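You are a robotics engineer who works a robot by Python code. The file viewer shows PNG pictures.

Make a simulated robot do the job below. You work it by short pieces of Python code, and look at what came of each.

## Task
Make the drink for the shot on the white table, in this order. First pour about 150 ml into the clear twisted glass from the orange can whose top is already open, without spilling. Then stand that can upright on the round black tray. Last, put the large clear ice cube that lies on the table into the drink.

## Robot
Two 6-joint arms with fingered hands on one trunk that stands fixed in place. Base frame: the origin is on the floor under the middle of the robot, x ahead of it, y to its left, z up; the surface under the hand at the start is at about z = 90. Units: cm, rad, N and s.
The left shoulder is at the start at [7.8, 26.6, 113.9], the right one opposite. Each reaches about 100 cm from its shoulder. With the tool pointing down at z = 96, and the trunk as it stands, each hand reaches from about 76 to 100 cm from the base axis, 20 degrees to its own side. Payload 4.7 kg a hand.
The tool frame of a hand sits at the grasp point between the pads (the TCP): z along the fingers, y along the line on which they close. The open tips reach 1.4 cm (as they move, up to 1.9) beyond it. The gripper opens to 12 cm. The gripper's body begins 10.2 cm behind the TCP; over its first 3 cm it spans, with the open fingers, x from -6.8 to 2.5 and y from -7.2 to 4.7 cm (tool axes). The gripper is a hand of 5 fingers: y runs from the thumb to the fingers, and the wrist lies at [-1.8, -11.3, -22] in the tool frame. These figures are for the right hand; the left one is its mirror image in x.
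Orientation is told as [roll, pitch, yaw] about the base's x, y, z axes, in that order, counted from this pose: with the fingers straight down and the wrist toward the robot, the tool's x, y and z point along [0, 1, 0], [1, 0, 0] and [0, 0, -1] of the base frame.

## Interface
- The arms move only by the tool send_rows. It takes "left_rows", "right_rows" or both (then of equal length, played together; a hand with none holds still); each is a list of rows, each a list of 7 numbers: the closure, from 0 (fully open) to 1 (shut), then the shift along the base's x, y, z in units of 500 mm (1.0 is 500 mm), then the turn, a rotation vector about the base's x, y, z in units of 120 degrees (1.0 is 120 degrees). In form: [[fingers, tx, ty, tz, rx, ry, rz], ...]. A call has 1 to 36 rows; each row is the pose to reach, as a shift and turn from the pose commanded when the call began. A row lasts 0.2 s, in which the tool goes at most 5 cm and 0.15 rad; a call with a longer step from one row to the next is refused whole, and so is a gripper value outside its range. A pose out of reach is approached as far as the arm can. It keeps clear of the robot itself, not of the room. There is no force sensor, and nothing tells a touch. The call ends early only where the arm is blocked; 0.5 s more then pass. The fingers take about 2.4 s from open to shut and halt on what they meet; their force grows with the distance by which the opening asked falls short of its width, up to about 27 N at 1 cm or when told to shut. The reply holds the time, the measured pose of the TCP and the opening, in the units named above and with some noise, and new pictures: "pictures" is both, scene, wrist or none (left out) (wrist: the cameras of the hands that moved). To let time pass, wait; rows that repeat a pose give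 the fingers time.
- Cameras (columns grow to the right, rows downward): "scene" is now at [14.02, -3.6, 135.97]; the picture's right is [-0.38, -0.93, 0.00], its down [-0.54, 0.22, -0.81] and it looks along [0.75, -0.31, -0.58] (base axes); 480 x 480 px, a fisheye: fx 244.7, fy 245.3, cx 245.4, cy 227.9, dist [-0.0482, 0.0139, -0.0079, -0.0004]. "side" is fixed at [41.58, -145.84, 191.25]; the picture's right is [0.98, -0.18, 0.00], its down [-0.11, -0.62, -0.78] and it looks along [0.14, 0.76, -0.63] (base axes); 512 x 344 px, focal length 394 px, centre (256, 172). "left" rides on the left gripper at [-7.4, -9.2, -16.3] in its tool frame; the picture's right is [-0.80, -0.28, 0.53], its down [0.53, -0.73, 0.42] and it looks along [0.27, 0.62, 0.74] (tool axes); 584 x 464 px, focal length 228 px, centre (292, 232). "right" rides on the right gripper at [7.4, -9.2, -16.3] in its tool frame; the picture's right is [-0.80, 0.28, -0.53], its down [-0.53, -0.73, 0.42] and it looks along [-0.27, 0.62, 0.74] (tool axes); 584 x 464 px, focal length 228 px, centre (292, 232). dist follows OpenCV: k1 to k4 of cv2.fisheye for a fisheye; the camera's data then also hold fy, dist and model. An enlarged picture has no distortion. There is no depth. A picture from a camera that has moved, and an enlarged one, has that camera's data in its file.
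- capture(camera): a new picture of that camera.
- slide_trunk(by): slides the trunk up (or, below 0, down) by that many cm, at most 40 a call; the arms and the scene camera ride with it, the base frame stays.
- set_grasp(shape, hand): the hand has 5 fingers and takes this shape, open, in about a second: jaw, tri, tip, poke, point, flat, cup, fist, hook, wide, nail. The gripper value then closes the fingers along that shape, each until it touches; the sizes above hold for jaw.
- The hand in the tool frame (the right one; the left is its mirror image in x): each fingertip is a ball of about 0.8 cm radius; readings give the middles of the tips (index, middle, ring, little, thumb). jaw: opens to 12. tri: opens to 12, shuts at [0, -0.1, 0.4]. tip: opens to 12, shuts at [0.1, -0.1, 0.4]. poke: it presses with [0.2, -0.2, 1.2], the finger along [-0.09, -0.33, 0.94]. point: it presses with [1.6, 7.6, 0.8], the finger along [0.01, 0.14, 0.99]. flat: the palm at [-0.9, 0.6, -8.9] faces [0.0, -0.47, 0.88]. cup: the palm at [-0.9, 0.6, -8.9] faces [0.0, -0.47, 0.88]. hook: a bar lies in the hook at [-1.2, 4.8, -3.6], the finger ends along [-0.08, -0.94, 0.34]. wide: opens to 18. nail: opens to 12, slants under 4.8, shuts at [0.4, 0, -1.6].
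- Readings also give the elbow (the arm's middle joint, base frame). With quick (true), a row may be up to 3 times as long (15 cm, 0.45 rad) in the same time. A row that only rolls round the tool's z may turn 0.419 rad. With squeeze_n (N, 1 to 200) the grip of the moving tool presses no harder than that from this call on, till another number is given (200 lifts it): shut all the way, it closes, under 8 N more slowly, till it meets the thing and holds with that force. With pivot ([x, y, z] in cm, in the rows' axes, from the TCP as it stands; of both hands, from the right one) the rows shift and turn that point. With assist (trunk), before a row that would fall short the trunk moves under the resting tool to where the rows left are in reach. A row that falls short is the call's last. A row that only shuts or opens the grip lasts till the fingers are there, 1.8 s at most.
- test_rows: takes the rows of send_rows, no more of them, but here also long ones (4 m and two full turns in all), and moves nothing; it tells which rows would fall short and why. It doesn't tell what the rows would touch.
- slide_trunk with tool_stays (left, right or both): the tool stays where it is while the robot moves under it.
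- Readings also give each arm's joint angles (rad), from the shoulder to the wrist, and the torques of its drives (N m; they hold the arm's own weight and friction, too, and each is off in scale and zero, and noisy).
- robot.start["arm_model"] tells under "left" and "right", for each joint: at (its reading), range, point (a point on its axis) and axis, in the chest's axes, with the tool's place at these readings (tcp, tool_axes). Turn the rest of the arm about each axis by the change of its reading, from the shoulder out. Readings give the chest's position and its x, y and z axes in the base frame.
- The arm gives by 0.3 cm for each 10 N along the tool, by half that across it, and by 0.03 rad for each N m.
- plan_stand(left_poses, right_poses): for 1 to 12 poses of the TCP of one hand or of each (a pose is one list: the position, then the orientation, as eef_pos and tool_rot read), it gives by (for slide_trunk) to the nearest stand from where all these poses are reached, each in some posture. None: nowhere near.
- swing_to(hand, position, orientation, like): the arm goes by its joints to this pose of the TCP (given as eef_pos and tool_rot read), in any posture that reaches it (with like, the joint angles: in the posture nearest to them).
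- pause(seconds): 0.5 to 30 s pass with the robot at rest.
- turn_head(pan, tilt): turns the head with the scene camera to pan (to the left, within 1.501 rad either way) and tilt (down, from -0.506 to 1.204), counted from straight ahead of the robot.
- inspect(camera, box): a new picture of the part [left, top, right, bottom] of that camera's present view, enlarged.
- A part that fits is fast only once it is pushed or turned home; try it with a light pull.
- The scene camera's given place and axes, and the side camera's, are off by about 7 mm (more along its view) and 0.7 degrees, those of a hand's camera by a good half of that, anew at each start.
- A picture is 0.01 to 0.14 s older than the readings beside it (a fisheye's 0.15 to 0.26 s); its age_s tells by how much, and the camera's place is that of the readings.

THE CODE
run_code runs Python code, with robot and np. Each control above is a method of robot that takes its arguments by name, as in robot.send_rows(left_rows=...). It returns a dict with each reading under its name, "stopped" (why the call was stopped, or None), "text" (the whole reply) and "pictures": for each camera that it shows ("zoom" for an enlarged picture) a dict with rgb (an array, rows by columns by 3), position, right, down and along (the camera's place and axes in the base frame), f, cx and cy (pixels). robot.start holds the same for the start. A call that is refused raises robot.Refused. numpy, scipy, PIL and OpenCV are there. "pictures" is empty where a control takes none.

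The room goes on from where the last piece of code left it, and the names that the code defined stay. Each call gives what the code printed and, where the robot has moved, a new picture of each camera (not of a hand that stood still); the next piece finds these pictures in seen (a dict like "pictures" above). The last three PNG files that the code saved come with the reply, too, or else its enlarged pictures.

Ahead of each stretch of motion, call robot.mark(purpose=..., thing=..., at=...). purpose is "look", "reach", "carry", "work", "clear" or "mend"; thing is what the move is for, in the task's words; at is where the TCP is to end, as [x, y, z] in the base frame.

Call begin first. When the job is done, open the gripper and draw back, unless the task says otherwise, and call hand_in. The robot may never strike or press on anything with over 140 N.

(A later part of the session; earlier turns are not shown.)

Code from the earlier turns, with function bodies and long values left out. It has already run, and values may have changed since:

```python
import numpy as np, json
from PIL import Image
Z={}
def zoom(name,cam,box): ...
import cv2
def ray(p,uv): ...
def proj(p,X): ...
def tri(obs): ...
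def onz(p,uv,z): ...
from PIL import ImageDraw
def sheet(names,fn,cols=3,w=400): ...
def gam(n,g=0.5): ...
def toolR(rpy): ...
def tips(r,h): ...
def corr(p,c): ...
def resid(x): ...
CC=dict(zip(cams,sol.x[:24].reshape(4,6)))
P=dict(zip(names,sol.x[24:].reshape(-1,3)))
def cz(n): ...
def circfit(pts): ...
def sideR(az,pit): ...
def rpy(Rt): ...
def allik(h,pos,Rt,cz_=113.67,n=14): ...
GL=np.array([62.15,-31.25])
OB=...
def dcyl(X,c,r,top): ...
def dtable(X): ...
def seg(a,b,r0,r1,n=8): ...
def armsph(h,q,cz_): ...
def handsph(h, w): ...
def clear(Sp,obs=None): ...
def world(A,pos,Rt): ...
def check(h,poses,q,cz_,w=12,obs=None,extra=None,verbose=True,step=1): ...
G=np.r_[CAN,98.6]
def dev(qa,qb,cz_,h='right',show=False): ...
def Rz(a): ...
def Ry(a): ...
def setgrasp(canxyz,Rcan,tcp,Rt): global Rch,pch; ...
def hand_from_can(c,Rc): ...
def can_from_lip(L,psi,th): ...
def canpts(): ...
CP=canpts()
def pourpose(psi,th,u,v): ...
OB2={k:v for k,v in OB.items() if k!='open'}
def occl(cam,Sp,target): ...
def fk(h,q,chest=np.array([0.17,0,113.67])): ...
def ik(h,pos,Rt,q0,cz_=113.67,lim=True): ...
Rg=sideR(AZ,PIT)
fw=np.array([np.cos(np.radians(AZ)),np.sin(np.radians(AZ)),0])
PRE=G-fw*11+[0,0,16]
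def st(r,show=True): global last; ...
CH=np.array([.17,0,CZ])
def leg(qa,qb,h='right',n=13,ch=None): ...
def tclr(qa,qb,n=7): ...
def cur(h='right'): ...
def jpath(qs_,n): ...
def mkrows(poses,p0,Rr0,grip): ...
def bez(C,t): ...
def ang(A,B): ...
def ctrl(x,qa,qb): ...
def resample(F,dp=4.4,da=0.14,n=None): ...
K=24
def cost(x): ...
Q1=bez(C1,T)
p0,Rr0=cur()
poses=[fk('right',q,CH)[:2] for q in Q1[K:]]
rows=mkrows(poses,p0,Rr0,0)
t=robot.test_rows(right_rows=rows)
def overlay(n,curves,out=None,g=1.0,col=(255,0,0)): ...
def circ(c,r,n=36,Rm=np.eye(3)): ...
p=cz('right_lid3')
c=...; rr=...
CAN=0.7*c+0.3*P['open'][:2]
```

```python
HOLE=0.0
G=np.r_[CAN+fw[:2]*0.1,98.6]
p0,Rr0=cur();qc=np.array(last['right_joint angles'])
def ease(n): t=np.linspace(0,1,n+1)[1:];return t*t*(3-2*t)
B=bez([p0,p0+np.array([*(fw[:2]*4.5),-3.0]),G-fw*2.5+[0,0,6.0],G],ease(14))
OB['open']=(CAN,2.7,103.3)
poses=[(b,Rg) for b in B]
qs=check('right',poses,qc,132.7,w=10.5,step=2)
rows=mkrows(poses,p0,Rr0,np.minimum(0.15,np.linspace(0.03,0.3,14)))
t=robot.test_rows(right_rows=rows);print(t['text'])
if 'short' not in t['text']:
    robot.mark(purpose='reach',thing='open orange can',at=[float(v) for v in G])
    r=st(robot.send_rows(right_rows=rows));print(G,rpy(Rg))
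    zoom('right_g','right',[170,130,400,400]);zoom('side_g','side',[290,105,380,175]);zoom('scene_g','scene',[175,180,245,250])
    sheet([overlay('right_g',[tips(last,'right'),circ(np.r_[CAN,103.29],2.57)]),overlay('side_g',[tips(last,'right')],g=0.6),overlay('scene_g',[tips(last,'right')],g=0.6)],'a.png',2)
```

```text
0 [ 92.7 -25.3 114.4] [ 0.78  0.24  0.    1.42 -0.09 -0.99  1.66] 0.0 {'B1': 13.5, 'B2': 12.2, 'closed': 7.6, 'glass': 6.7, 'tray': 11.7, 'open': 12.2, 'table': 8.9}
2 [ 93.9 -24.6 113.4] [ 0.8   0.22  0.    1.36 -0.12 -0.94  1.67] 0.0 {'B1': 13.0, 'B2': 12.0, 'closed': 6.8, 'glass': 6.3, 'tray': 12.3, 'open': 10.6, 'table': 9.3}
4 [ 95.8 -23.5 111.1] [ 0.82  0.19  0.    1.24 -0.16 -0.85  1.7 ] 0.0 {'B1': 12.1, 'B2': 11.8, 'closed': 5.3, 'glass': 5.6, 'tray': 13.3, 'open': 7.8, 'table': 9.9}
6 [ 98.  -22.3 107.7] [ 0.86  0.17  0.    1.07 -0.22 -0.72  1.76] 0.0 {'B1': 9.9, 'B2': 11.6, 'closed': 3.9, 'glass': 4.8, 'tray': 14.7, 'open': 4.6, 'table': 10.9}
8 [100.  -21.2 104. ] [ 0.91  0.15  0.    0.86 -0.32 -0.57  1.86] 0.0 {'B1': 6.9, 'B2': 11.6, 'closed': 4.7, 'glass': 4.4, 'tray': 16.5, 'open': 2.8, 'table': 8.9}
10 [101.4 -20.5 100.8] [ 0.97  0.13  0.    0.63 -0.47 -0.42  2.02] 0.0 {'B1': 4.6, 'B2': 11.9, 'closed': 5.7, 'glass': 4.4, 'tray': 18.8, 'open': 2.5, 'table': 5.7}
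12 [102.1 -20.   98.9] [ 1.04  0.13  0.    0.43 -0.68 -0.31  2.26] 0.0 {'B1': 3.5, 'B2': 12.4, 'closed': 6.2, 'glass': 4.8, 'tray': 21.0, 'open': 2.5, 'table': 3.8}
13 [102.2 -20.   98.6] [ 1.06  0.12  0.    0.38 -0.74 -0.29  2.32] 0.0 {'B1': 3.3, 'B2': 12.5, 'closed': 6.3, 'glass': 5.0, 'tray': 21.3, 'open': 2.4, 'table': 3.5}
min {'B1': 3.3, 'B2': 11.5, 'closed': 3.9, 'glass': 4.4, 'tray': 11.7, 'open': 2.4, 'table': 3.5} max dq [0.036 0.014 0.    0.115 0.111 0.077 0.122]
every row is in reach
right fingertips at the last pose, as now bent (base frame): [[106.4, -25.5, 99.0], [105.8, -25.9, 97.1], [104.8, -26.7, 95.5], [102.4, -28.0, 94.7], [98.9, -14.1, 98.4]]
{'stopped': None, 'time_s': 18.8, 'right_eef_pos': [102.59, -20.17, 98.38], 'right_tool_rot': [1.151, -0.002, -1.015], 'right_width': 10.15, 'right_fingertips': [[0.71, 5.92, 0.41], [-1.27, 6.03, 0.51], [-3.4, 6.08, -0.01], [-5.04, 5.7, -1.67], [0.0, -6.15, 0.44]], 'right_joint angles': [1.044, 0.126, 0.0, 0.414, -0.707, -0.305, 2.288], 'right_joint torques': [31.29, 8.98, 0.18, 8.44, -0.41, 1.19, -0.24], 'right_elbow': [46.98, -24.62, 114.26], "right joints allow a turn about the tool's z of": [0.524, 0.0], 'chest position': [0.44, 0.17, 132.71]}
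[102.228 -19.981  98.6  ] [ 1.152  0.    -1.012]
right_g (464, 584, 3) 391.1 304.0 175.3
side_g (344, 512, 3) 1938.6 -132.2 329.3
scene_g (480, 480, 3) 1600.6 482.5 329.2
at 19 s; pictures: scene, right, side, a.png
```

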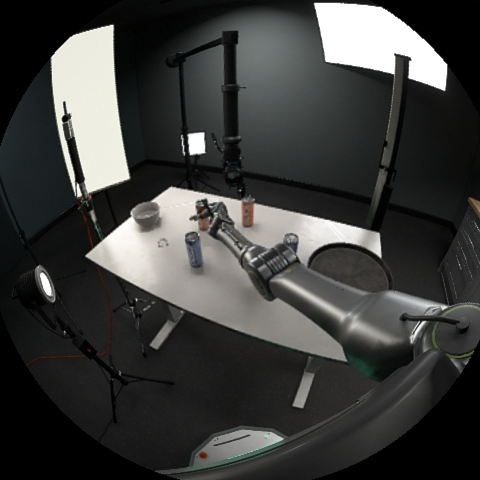

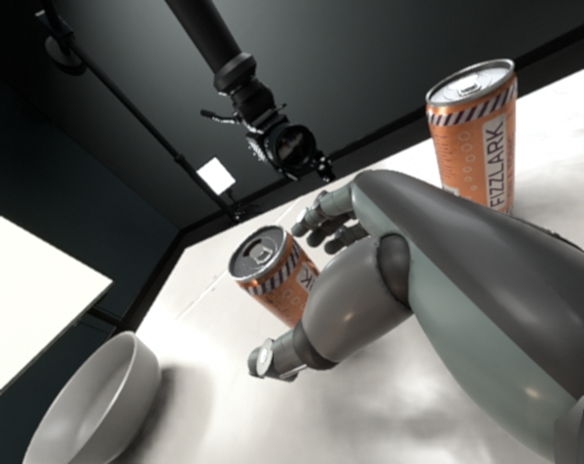

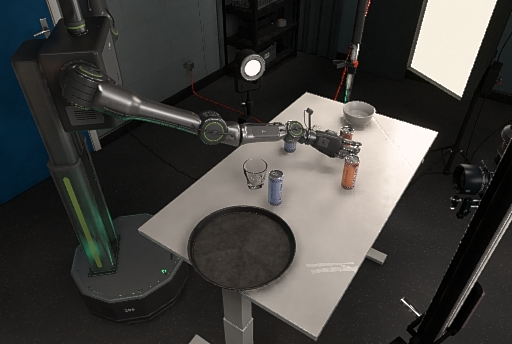

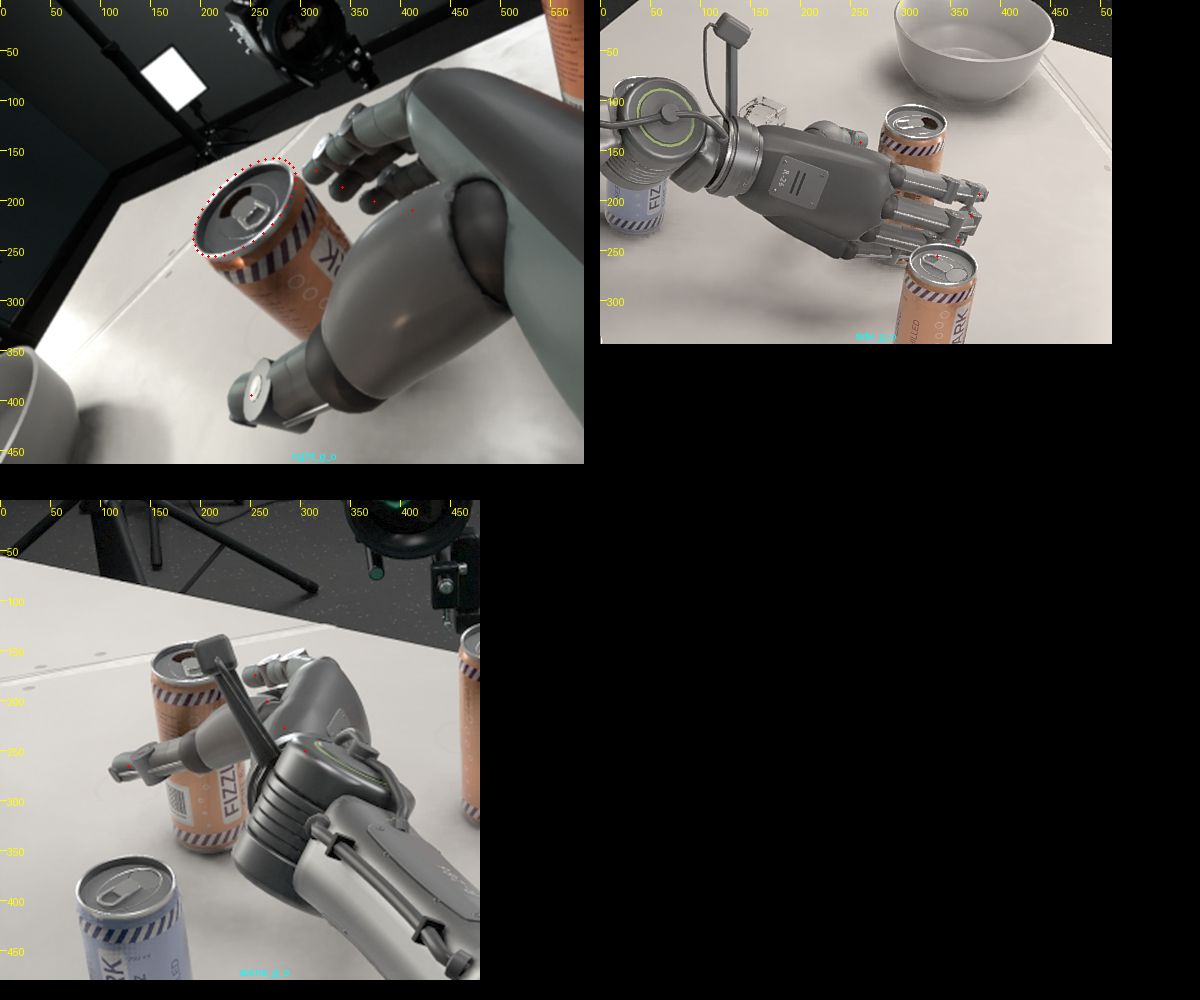

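```python
lf=np.array([-fw[1],fw[0],0])
p0,Rr0=cur()
d=lf*0.28+fw*0.15
rows=mkrows([(p0+d,Rr0)]*3,p0,Rr0,[0.25,0.35,1.0])
r=st(robot.send_rows(right_rows=rows,squeeze_n=14))
zoom('right_g2','right',[200,170,360,340]);zoom('side_g2','side',[290,105,380,175]);zoom('scene_g2','scene',[175,180,245,250])
sheet([overlay('right_g2',[tips(last,'right'),circ(np.r_[CAN,103.29],2.57)]),overlay('side_g2',[tips(last,'right'),circ(np.r_[CAN,103.29],2.57)],g=0.6),overlay('scene_g2',[tips(last,'right')],g=0.6)],'a.png',2)
```

```text
{'stopped': None, 'time_s': 22.1, 'right_eef_pos': [102.49, -19.8, 98.49], 'right_tool_rot': [1.149, -0.002, -1.016], 'right_width': 4.21, 'right_fingertips': [[0.81, 2.67, 0.57], [-1.32, 3.01, 0.51], [-3.26, 2.81, 0.01], [-4.99, 4.85, -1.4], [0.03, -3.11, 0.24]], 'right_joint angles': [1.033, 0.122, 0.0, 0.44, -0.691, -0.321, 2.265], 'right_joint torques': [30.44, 8.67, 0.06, 9.15, -0.41, 1.45, -0.06], 'right_elbow': [46.78, -24.83, 113.69], "right joints allow a turn about the tool's z of": [0.524, 0.0], 'chest position': [0.45, 0.16, 132.71]}
right_g2 (464, 584, 3) 621.1 324.8 169.2
side_g2 (344, 512, 3) 1938.6 -132.2 329.3
scene_g2 (480, 480, 3) 1600.6 482.5 329.2
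at 22 s; pictures: scene, right, side, a.png
```

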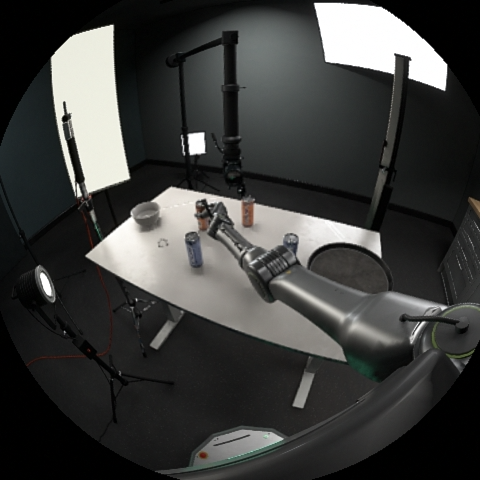

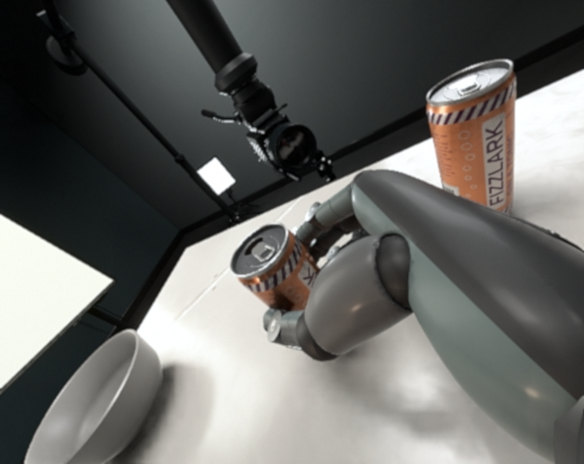

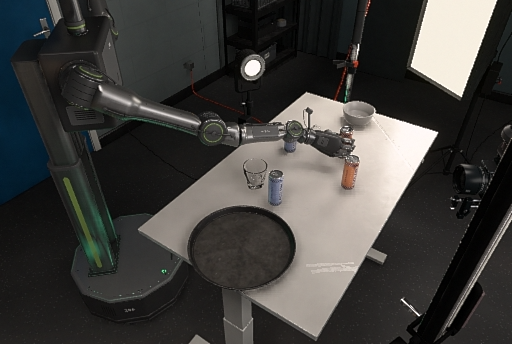

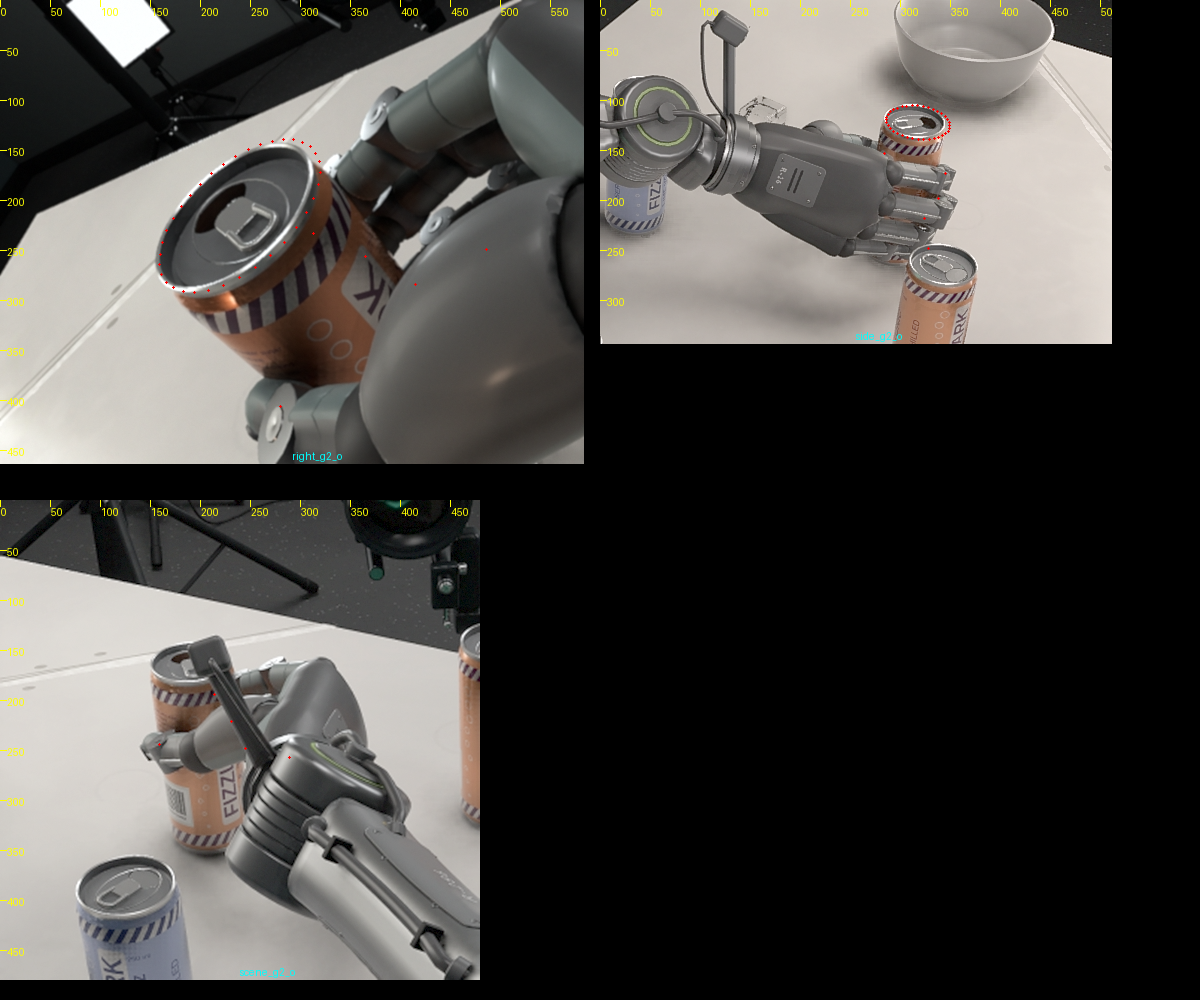

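```python
pG,RG=cur();grasp_reading=dict(last)
robot.mark(purpose='carry',thing='open orange can',at=[float(pG[0]),float(pG[1]),float(pG[2]+13)])
r=st(robot.slide_trunk(by=13))
zoom('right_g3','right',[200,170,360,340]);zoom('side_g3','side',[305,85,395,175]);zoom('right_g3b','right',[222,215,298,285])
p1,R1=cur()
def carried(X): return (X-pG)@RG@R1.T+p1
cv=[carried(circ(np.r_[CAN,103.29],2.57)),carried(circ(np.r_[CAN,90.5],2.65))]
sheet([overlay('right_g3',cv),overlay('side_g3',cv,g=0.6),overlay('right_g3b',cv)],'a.png',2)
```

```text
{'stopped': None, 'time_s': 24.3, 'right_eef_pos': [102.65, -19.84, 111.27], 'right_tool_rot': [1.149, 0.0, -1.016], 'right_width': 4.15, 'right_fingertips': [[0.81, 2.67, 0.57], [-1.32, 3.01, 0.51], [-3.26, 2.81, 0.01], [-4.99, 4.85, -1.4], [0.03, -3.11, 0.24]], 'right_joint angles': [1.033, 0.122, 0.0, 0.442, -0.681, -0.323, 2.257], 'right_joint torques': [32.33, 10.39, 0.18, 10.24, -0.44, 1.79, -0.06], 'right_elbow': [46.91, -24.84, 126.7], 'chest position': [0.69, 0.23, 145.57]}
right_g3 (464, 584, 3) 621.1 324.8 169.2
side_g3 (344, 512, 3) 1507.8 -103.3 332.5
right_g3b (464, 584, 3) 1508.4 504.1 112.7
at 24 s; pictures: scene, right, left, side, a.png
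```

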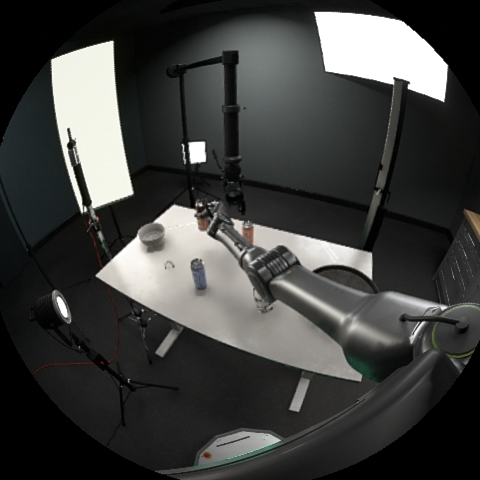

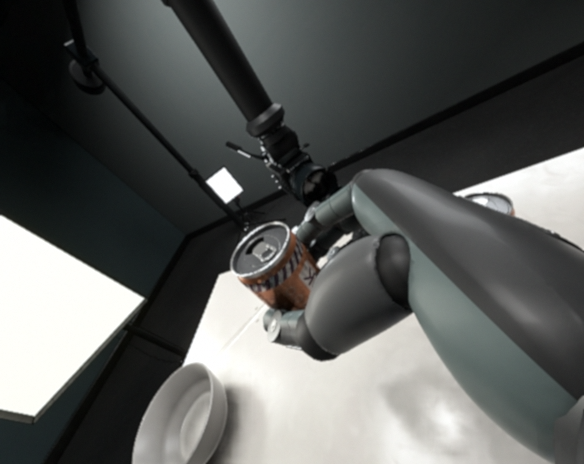

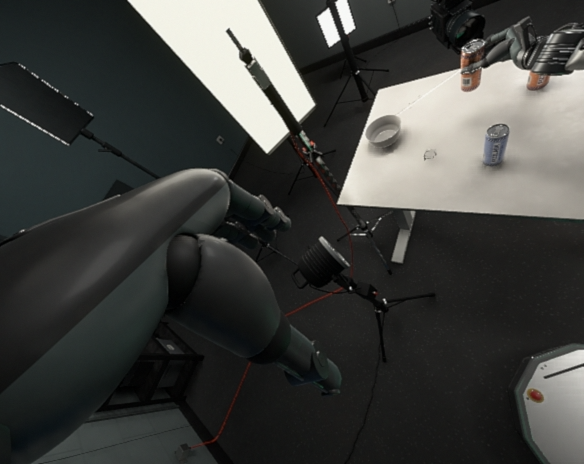

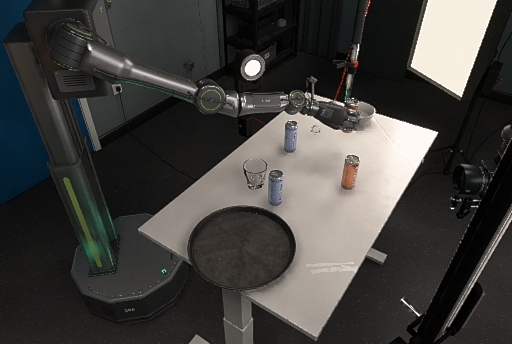

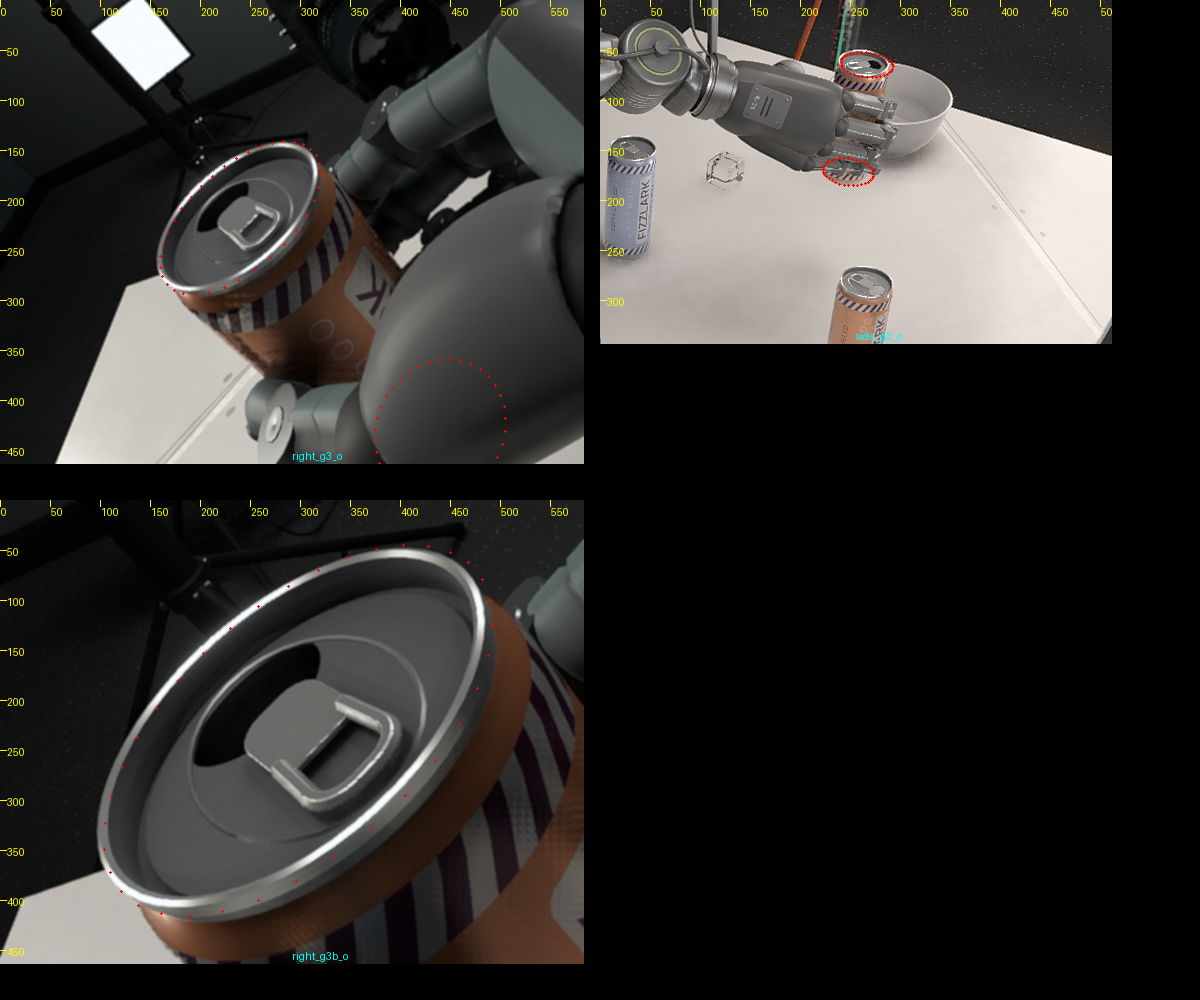

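```python
zoom('side_glass3','side',[228,154,284,192])
def big(n,fn,box,scale=3,curves=(),g=1.0,cols=None,grid=True):
    im=(255*(Z[n]['rgb']/255.)**g).astype(np.uint8)[box[1]:box[3],box[0]:box[2]]
    im=cv2.resize(im,None,fx=scale,fy=scale,interpolation=cv2.INTER_CUBIC);p=cz(n)
    cols=cols or [(255,0,0),(0,255,0),(0,160,255),(255,255,0),(255,0,255),(0,255,255)]
    for k,X in enumerate(curves):
        for u in (proj(p,X)-box[:2])*scale: cv2.circle(im,(int(round(u[0])),int(round(u[1]))),1,cols[k%len(cols)],-1)
    im=Image.fromarray(im);d=ImageDraw.Draw(im)
    if grid:
        for x in range((box[0]+19)//20*20,box[2],20): d.line([((x-box[0])*scale,0),((x-box[0])*scale,6)],fill=(255,255,0));d.text(((x-box[0])*scale+1,6),str(x),fill=(255,255,0))
        for y in range((box[1]+19)//20*20,box[3],20): d.line([(0,(y-box[1])*scale),(6,(y-box[1])*scale)],fill=(255,255,0));d.text((7,(y-box[1])*scale-4),str(y),fill=(255,255,0))
    im.save(fn);return im
cv=[circ(np.r_[GL,99.13],4.63,60),circ(np.r_[GL,96],4.2,60),circ(np.r_[GL,93],3.6,60),circ(np.r_[GL,90],3.3,60)]
big('side_glass3','a.png',(110,20,390,340),3,cv,g=0.7);big('scene_glass2','b.png',(100,70,400,430),3,cv,g=0.7);big('right_glass','c.png',(40,60,320,350),3,cv,g=0.8)
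```

```text
side_glass3 (344, 512, 3) 3571.1 256.0 162.9
at 24 s; pictures: a.png, b.png, c.png
```

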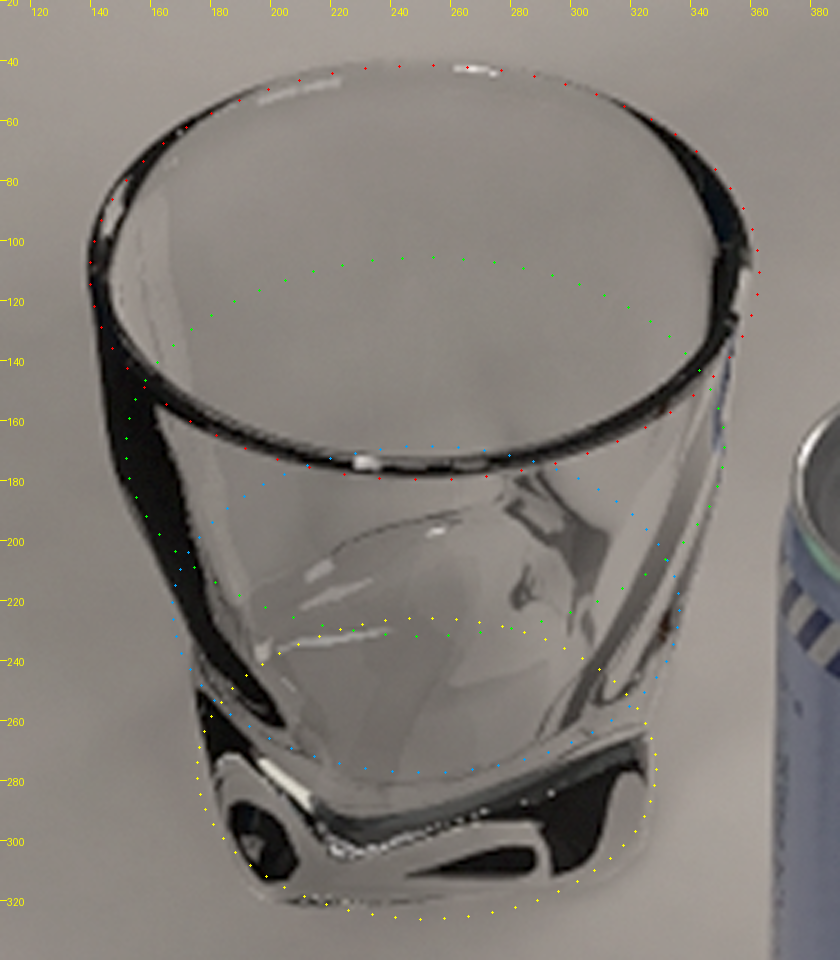

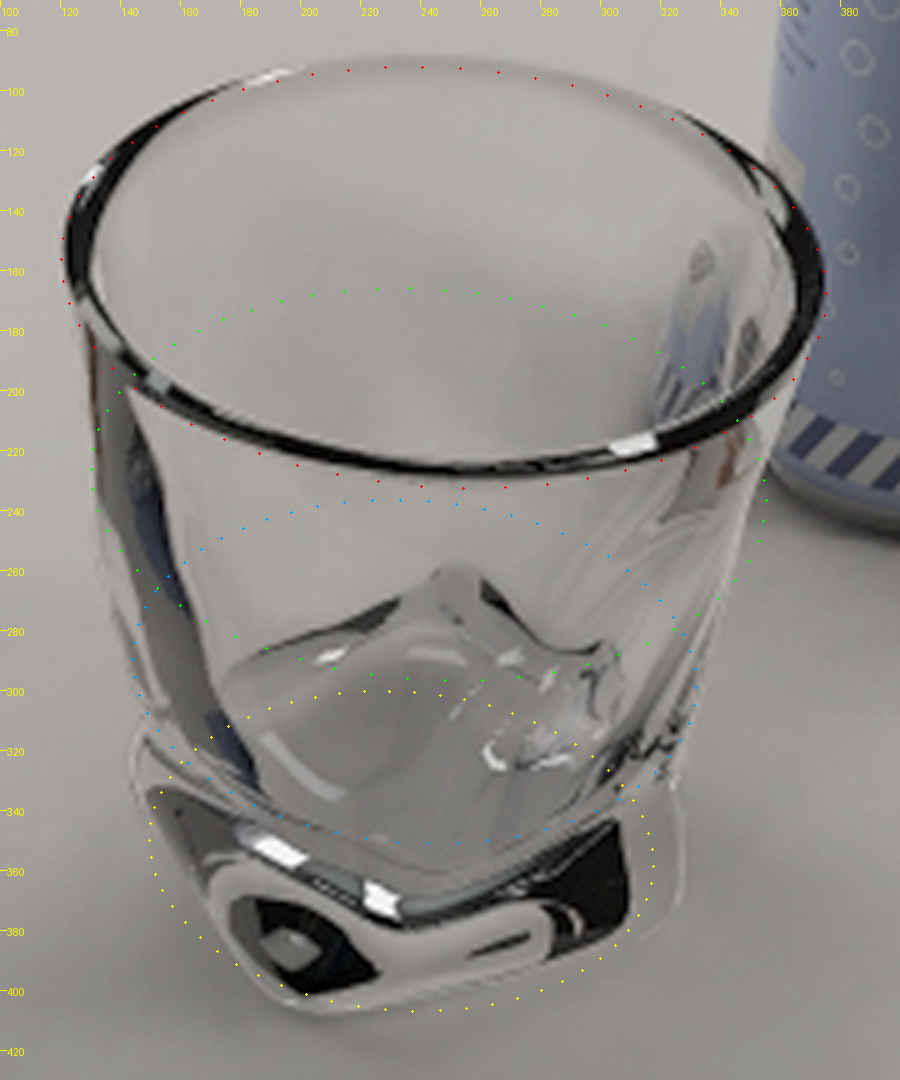

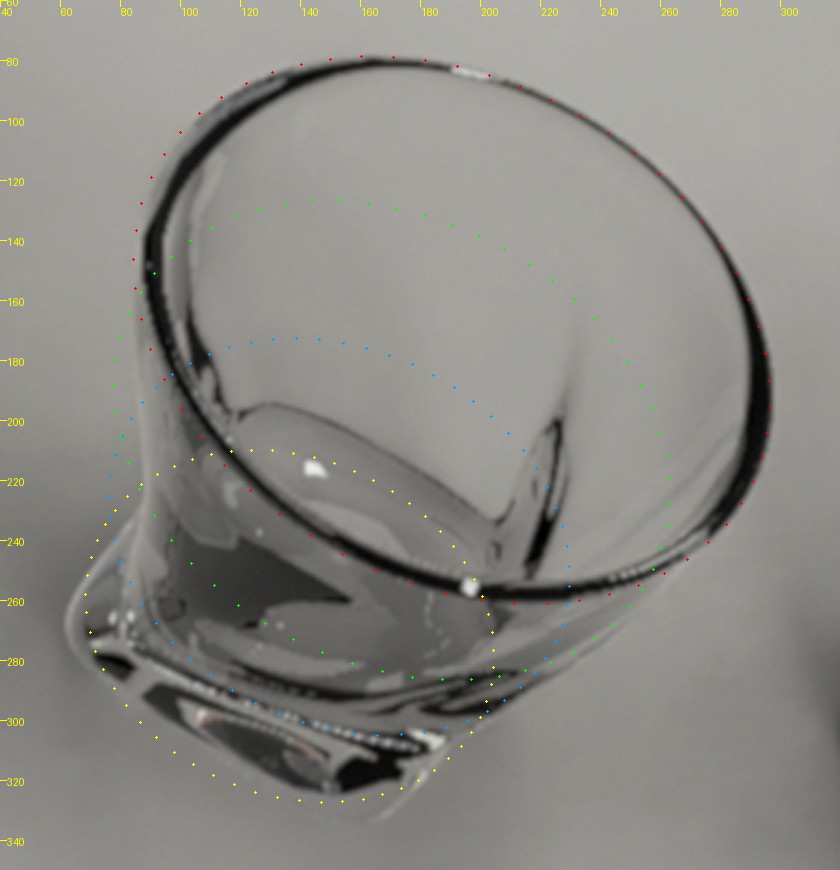

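```python
DL=34;PSI=48;CZ=145.6
setgrasp(np.r_[CAN,90],Rz(HOLE+DL),pG,RG)
# volume left in the can against tilt
gx,gy,gz=np.meshgrid(np.arange(-2.6,2.61,0.08),np.arange(-2.6,2.61,0.08),np.arange(0.5,12.8,0.08),indexing='ij');mk=gx**2+gy**2<2.61**2;gx,gz=gx[mk],gz[mk]
def vleft(th,rl=1.95):
    t=np.radians(th);return ((gz-12.8)*np.cos(t)-(gx-rl)*np.sin(t)<0).sum()*0.08**3
print([(th,round(vleft(th)),round(vleft(th,2.55))) for th in (0,15,25,35,45,55,60,65,70,73,76,79,82,85)])
def vprof(th): return np.interp(th,[0,10,15,20,25,30,35,45,55,65,75,85],[15.6,15.2,14.4,11.6,9.4,7.9,6.8,5.1,4.0,3.2,2.6,2.3])
def ppose(th,u=2.0,off=np.zeros(3)):
    d=Rz(PSI);c,Rc=can_from_lip(np.r_[GL,99.15+vprof(th)]-d[:,0]*u+d[:,1]*0.3+off,PSI,th);return hand_from_can(c,Rc)
def cansph():
    A=CP.copy();A[:,:3]=(CP[:,:3]-pch)@Rch;return A
def mj(n): t=np.linspace(0,1,n+1)[1:];return t**3*(10-15*t+6*t*t)
def slerp(A,B,t): return cv2.Rodrigues(cv2.Rodrigues(B@A.T)[0]*t)[0]@A
p0,Rr0=cur();qc=np.array(last['right_joint angles'])
pe,Re=ppose(0);tt=mj(22)
B=bez([p0,p0*0.7+pe*0.3+[0,0,3],p0*0.3+pe*0.7+[0,0,3],pe],tt)
poses=[(b,slerp(Rr0,Re,t)) for b,t in zip(B,tt)]
qs=check('right',poses,qc,CZ,w=5.3,obs=OB2,extra=cansph(),step=3)
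pp=[ppose(th) for th in range(0,87,4)]
q2=check('right',pp,qs[-1],CZ,w=5.3,obs=OB2,extra=cansph(),step=2)
rows=mkrows(poses,p0,Rr0,1.0)
print(robot.test_rows(right_rows=mkrows(poses+pp[1::2],p0,Rr0,1.0))['text'])
```

```text
[(0, 265, 265), (15, 254, 250), (25, 245, 239), (35, 235, 227), (45, 222, 210), (55, 205, 187), (60, 192, 170), (65, 174, 148), (70, 149, 116), (73, 129, 94), (76, 108, 73), (79, 87, 53), (82, 66, 35), (85, 47, 19)]
0 [102.6 -19.9 111.3] [ 1.15  0.12  0.    0.17 -1.1  -0.23  2.71] 0.02 {'B1': 11.6, 'B2': 20.4, 'closed': 8.9, 'glass': 18.5, 'tray': 33.4, 'table': 12.8}
3 [100.9 -20.4 111.6] [ 0.96  0.13  0.    0.6  -0.51 -0.38  2.06] 0.0 {'B1': 12.0, 'B2': 18.0, 'closed': 8.4, 'glass': 15.8, 'tray': 28.3, 'table': 13.1}
6 [ 94.9 -22.4 112.4] [ 0.73  0.15  0.    1.08 -0.22 -0.59  1.73] 0.0 {'B1': 12.2, 'B2': 15.6, 'closed': 8.0, 'glass': 12.6, 'tray': 22.2, 'table': 13.9}
9 [ 84.8 -25.7 112.9] [ 0.48  0.2   0.    1.53 -0.01 -0.77  1.54] 0.0 {'B1': 9.7, 'B2': 12.1, 'closed': 12.4, 'glass': 12.8, 'tray': 17.7, 'table': 13.4}
12 [ 73.3 -29.5 112.4] [ 0.23  0.3   0.    1.87  0.16 -0.85  1.47] 0.0 {'B1': 14.7, 'B2': 6.0, 'closed': 19.9, 'glass': 6.0, 'tray': 16.4, 'table': 10.8}
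15 [ 64.4 -32.4 111.1] [ 0.03  0.41  0.    2.05  0.28 -0.8   1.48] 0.0 {'B1': 21.9, 'B2': 3.6, 'closed': 27.2, 'glass': 3.5, 'tray': 15.0, 'table': 11.6}
18 [ 60.  -33.9 110.1] [-0.08  0.48  0.    2.11  0.34 -0.74  1.48] 0.0 {'B1': 25.9, 'B2': 5.0, 'closed': 31.0, 'glass': 2.5, 'tray': 12.3, 'table': 11.7}
21 [ 59.2 -34.1 109.9] [-0.1   0.49  0.    2.11  0.35 -0.72  1.48] 0.0 {'B1': 26.6, 'B2': 5.3, 'closed': 31.7, 'glass': 2.3, 'tray': 11.8, 'table': 11.5}
min {'B1': 9.7, 'B2': 3.6, 'closed': 7.9, 'glass': 2.3, 'tray': 11.8, 'table': 10.7} max dq [0.085 0.04  0.    0.16  0.272 0.069 0.292]
0 [ 59.2 -34.1 109.9] [-0.1   0.49  0.    2.11  0.35 -0.72  1.48] 0.0 {'B1': 26.6, 'B2': 5.3, 'closed': 31.7, 'glass': 2.3, 'tray': 11.8, 'table': 11.5}
2 [ 58.7 -34.6 110. ] [-0.07  0.52  0.    2.17  0.32 -0.91  1.46] 0.0 {'B1': 27.9, 'B2': 5.6, 'closed': 32.0, 'glass': 2.1, 'tray': 11.2, 'table': 11.2}
4 [ 58.3 -35.  109. ] [-0.04  0.51  0.    2.19  0.3  -1.07  1.4 ] 0.0 {'B1': 28.3, 'B2': 5.5, 'closed': 32.2, 'glass': 1.4, 'tray': 10.1, 'table': 10.2}
6 [ 58.  -35.4 105.5] [-0.02  0.46  0.    2.16  0.24 -1.17  1.28] 0.0 {'B1': 27.2, 'B2': 4.4, 'closed': 32.1, 'glass': 1.5, 'tray': 6.9, 'table': 6.8}
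8 [ 57.7 -35.8 103.7] [ 0.01  0.41  0.    2.15  0.17 -1.3   1.18] 0.0 {'B1': 26.8, 'B2': 4.0, 'closed': 32.3, 'glass': 1.6, 'tray': 5.3, 'table': 5.3}
10 [ 57.4 -36.  102.8] [ 0.06  0.36  0.    2.14  0.09 -1.44  1.07] 0.0 {'B1': 26.7, 'B2': 3.7, 'closed': 32.4, 'glass': 1.7, 'tray': 4.4, 'table': 4.8}
12 [ 57.2 -36.3 102.3] [ 0.11  0.31  0.    2.13 -0.01 -1.57  0.96] 0.0 {'B1': 26.7, 'B2': 3.6, 'closed': 32.3, 'glass': 1.7, 'tray': 4.0, 'table': 4.9}
14 [ 57.1 -36.4 102.1] [ 0.16  0.25  0.    2.1  -0.13 -1.68  0.84] 0.0 {'B1': 26.7, 'B2': 3.4, 'closed': 32.1, 'glass': 1.7, 'tray': 4.0, 'table': 5.5}
16 [ 57.1 -36.4 102.2] [ 0.22  0.19  0.    2.07 -0.27 -1.76  0.71] 0.0 {'B1': 26.7, 'B2': 3.3, 'closed': 31.9, 'glass': 1.7, 'tray': 4.5, 'table': 6.5}
18 [ 57.1 -36.4 102.5] [ 0.27  0.13  0.    2.02 -0.42 -1.82  0.58] 0.0 {'B1': 26.2, 'B2': 3.3, 'closed': 31.6, 'glass': 1.7, 'tray': 5.4, 'table': 7.7}
20 [ 57.2 -36.3 102.9] [ 0.31  0.07  0.    1.96 -0.58 -1.85  0.46] 0.0 {'B1': 24.0, 'B2': 3.3, 'closed': 31.2, 'glass': 1.8, 'tray': 6.8, 'table': 9.2}
21 [ 57.2 -36.3 103.1] [ 0.34  0.05  0.    1.92 -0.66 -1.86  0.41] 0.0 {'B1': 22.9, 'B2': 3.3, 'closed': 31.1, 'glass': 1.9, 'tray': 7.6, 'table': 10.0}
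min {'B1': 22.9, 'B2': 3.3, 'closed': 31.1, 'glass': 1.4, 'tray': 4.0, 'table': 4.8} max dq [0.027 0.031 0.    0.035 0.078 0.095 0.065]
every row is in reach
right fingertips at the last pose, as now bent (base frame): [[59.3, -37.6, 102.8], [58.2, -39.3, 103.4], [56.8, -40.4, 104.5], [57.5, -42.6, 106.5], [54.5, -34.2, 103.0]]
at 24 s; pictures: scene, side
```

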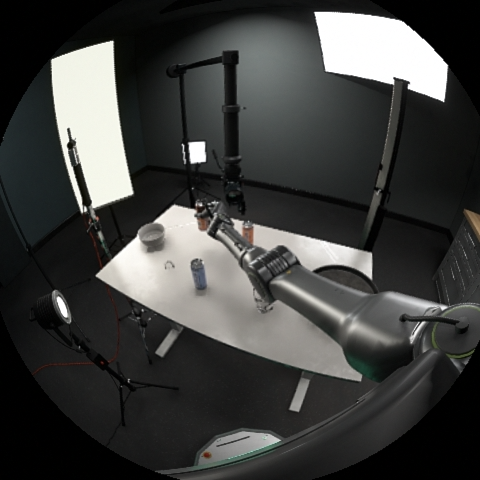

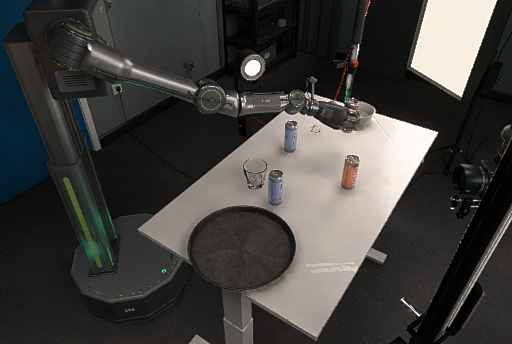

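```python
robot.mark(purpose='carry',thing='open orange can',at=[float(v) for v in pe])
r=st(robot.send_rows(right_rows=rows));print(pe,rpy(Re))
cmd=(pe,Re)
def cancurves():
    p1,R1=cur();f=lambda X:(X-pG)@RG@R1.T+p1
    return [f(circ(np.r_[CAN,103.29],2.57)),f(circ(np.r_[CAN,90.5],2.65))]
def zat(name,cam,X,half):
    pic=robot.capture(camera=cam)['pictures'][cam];u=proj(corr(pic,CC[cam]),X)[0];H,W=pic['rgb'].shape[:2]
    hx=half*W/H
    return zoom(name,cam,[int(max(0,u[0]-hx)),int(max(0,u[1]-half)),int(min(W,u[0]+hx)),int(min(H,u[1]+half))])
zat('scene_p0','scene',np.r_[GL,103],45);zat('side_p0','side',np.r_[GL,103],40);zat('right_p0','right',np.r_[GL,104],110)
cv=cancurves()+[circ(np.r_[GL,99.13],4.63)]
sheet([overlay('scene_p0',cv,g=0.7),overlay('side_p0',cv,g=0.7),overlay('right_p0',cv)],'a.png',2)
```

```text
{'stopped': None, 'time_s': 29.5, 'right_eef_pos': [58.86, -34.13, 110.26], 'right_tool_rot': [1.153, -0.001, -0.769], 'right_width': 4.03, 'right_fingertips': [[0.79, 2.64, 0.52], [-1.25, 2.97, 0.36], [-3.32, 2.69, -0.03], [-4.99, 4.85, -1.4], [-0.03, -3.14, 0.41]], 'right_joint angles': [-0.115, 0.501, 0.0, 2.135, 0.349, -0.723, 1.501], 'right_joint torques': [8.18, 12.71, 0.05, 9.2, -0.3, 3.2, -0.08], 'right_elbow': [5.16, -47.3, 108.33], "right joints allow a turn about the tool's z of": [1.745, -0.349], 'chest position': [0.34, 0.09, 145.46]}
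[ 59.163 -34.12  109.94 ] [ 1.149 -0.002 -0.772]
scene_p0 (480, 480, 3) 1171.0 129.3 -53.2
side_p0 (344, 512, 3) 1696.3 262.4 236.5
right_p0 (464, 584, 3) 479.8 303.6 65.4
at 29 s; pictures: scene, right, side, a.png
```

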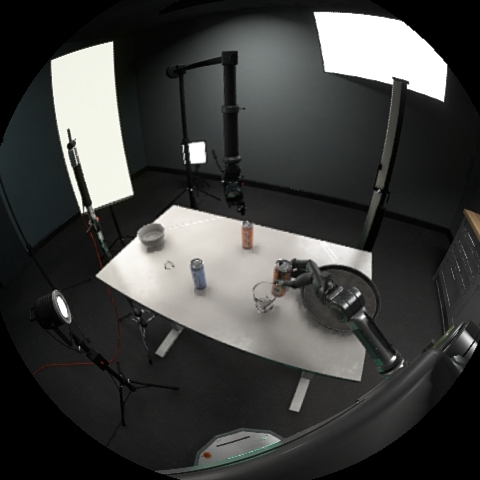

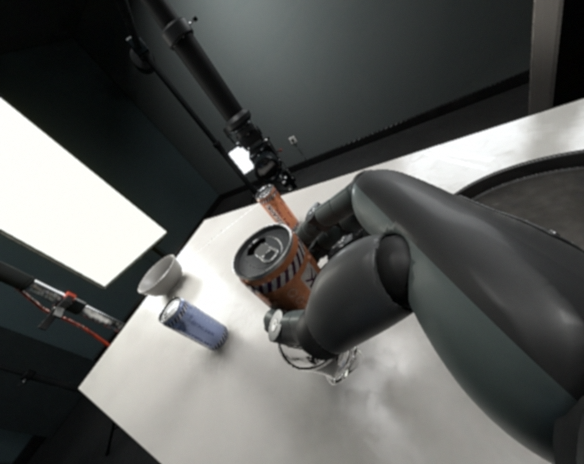

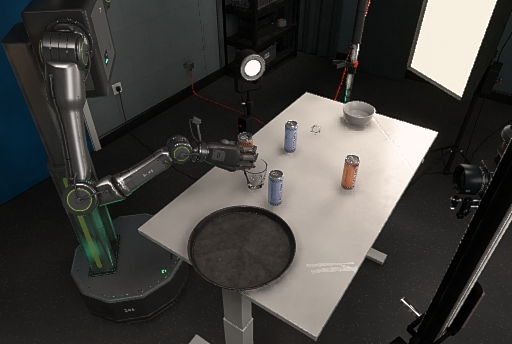

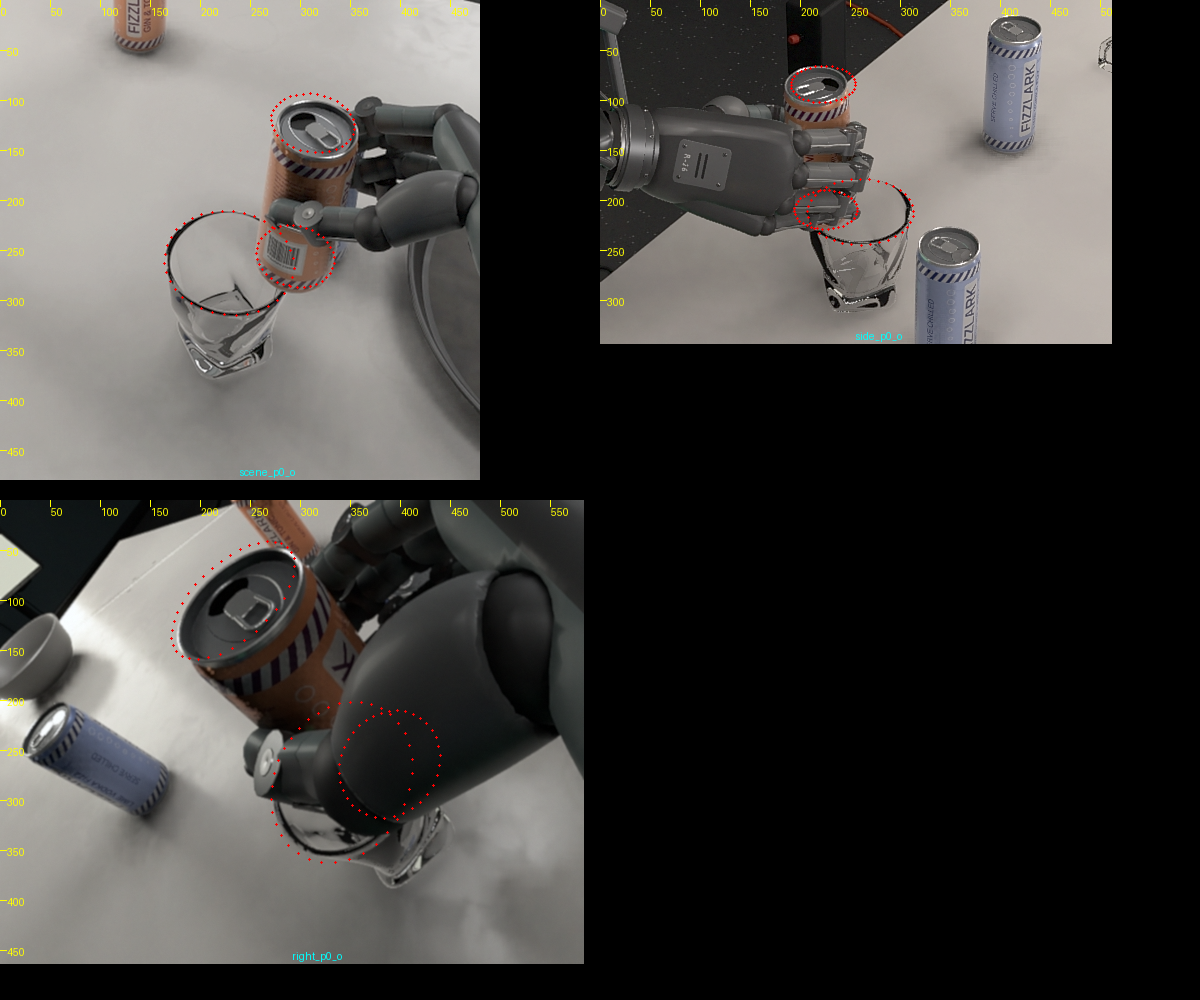

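```python
zoom('right_c','right',[222,215,298,285]);zat('scene_c','scene',cancurves()[0].mean(0)-[0,0,6.5],24);zat('side_c','side',cancurves()[0].mean(0)-[0,0,5],24)
cv=cancurves()
big('right_c','a.png',(60,20,584,464),2,cv,g=0.7);big('scene_c','b.png',(120,40,400,440),2,cv,g=0.7);big('side_c','c.png',(150,20,380,344),3,cv,g=0.7)
```

```text
right_c (464, 584, 3) 1508.4 504.1 112.7
scene_c (480, 480, 3) 1790.6 -26.7 -143.2
side_c (344, 512, 3) 2827.1 324.1 344.0
at 29 s; pictures: a.png, b.png, c.png
```

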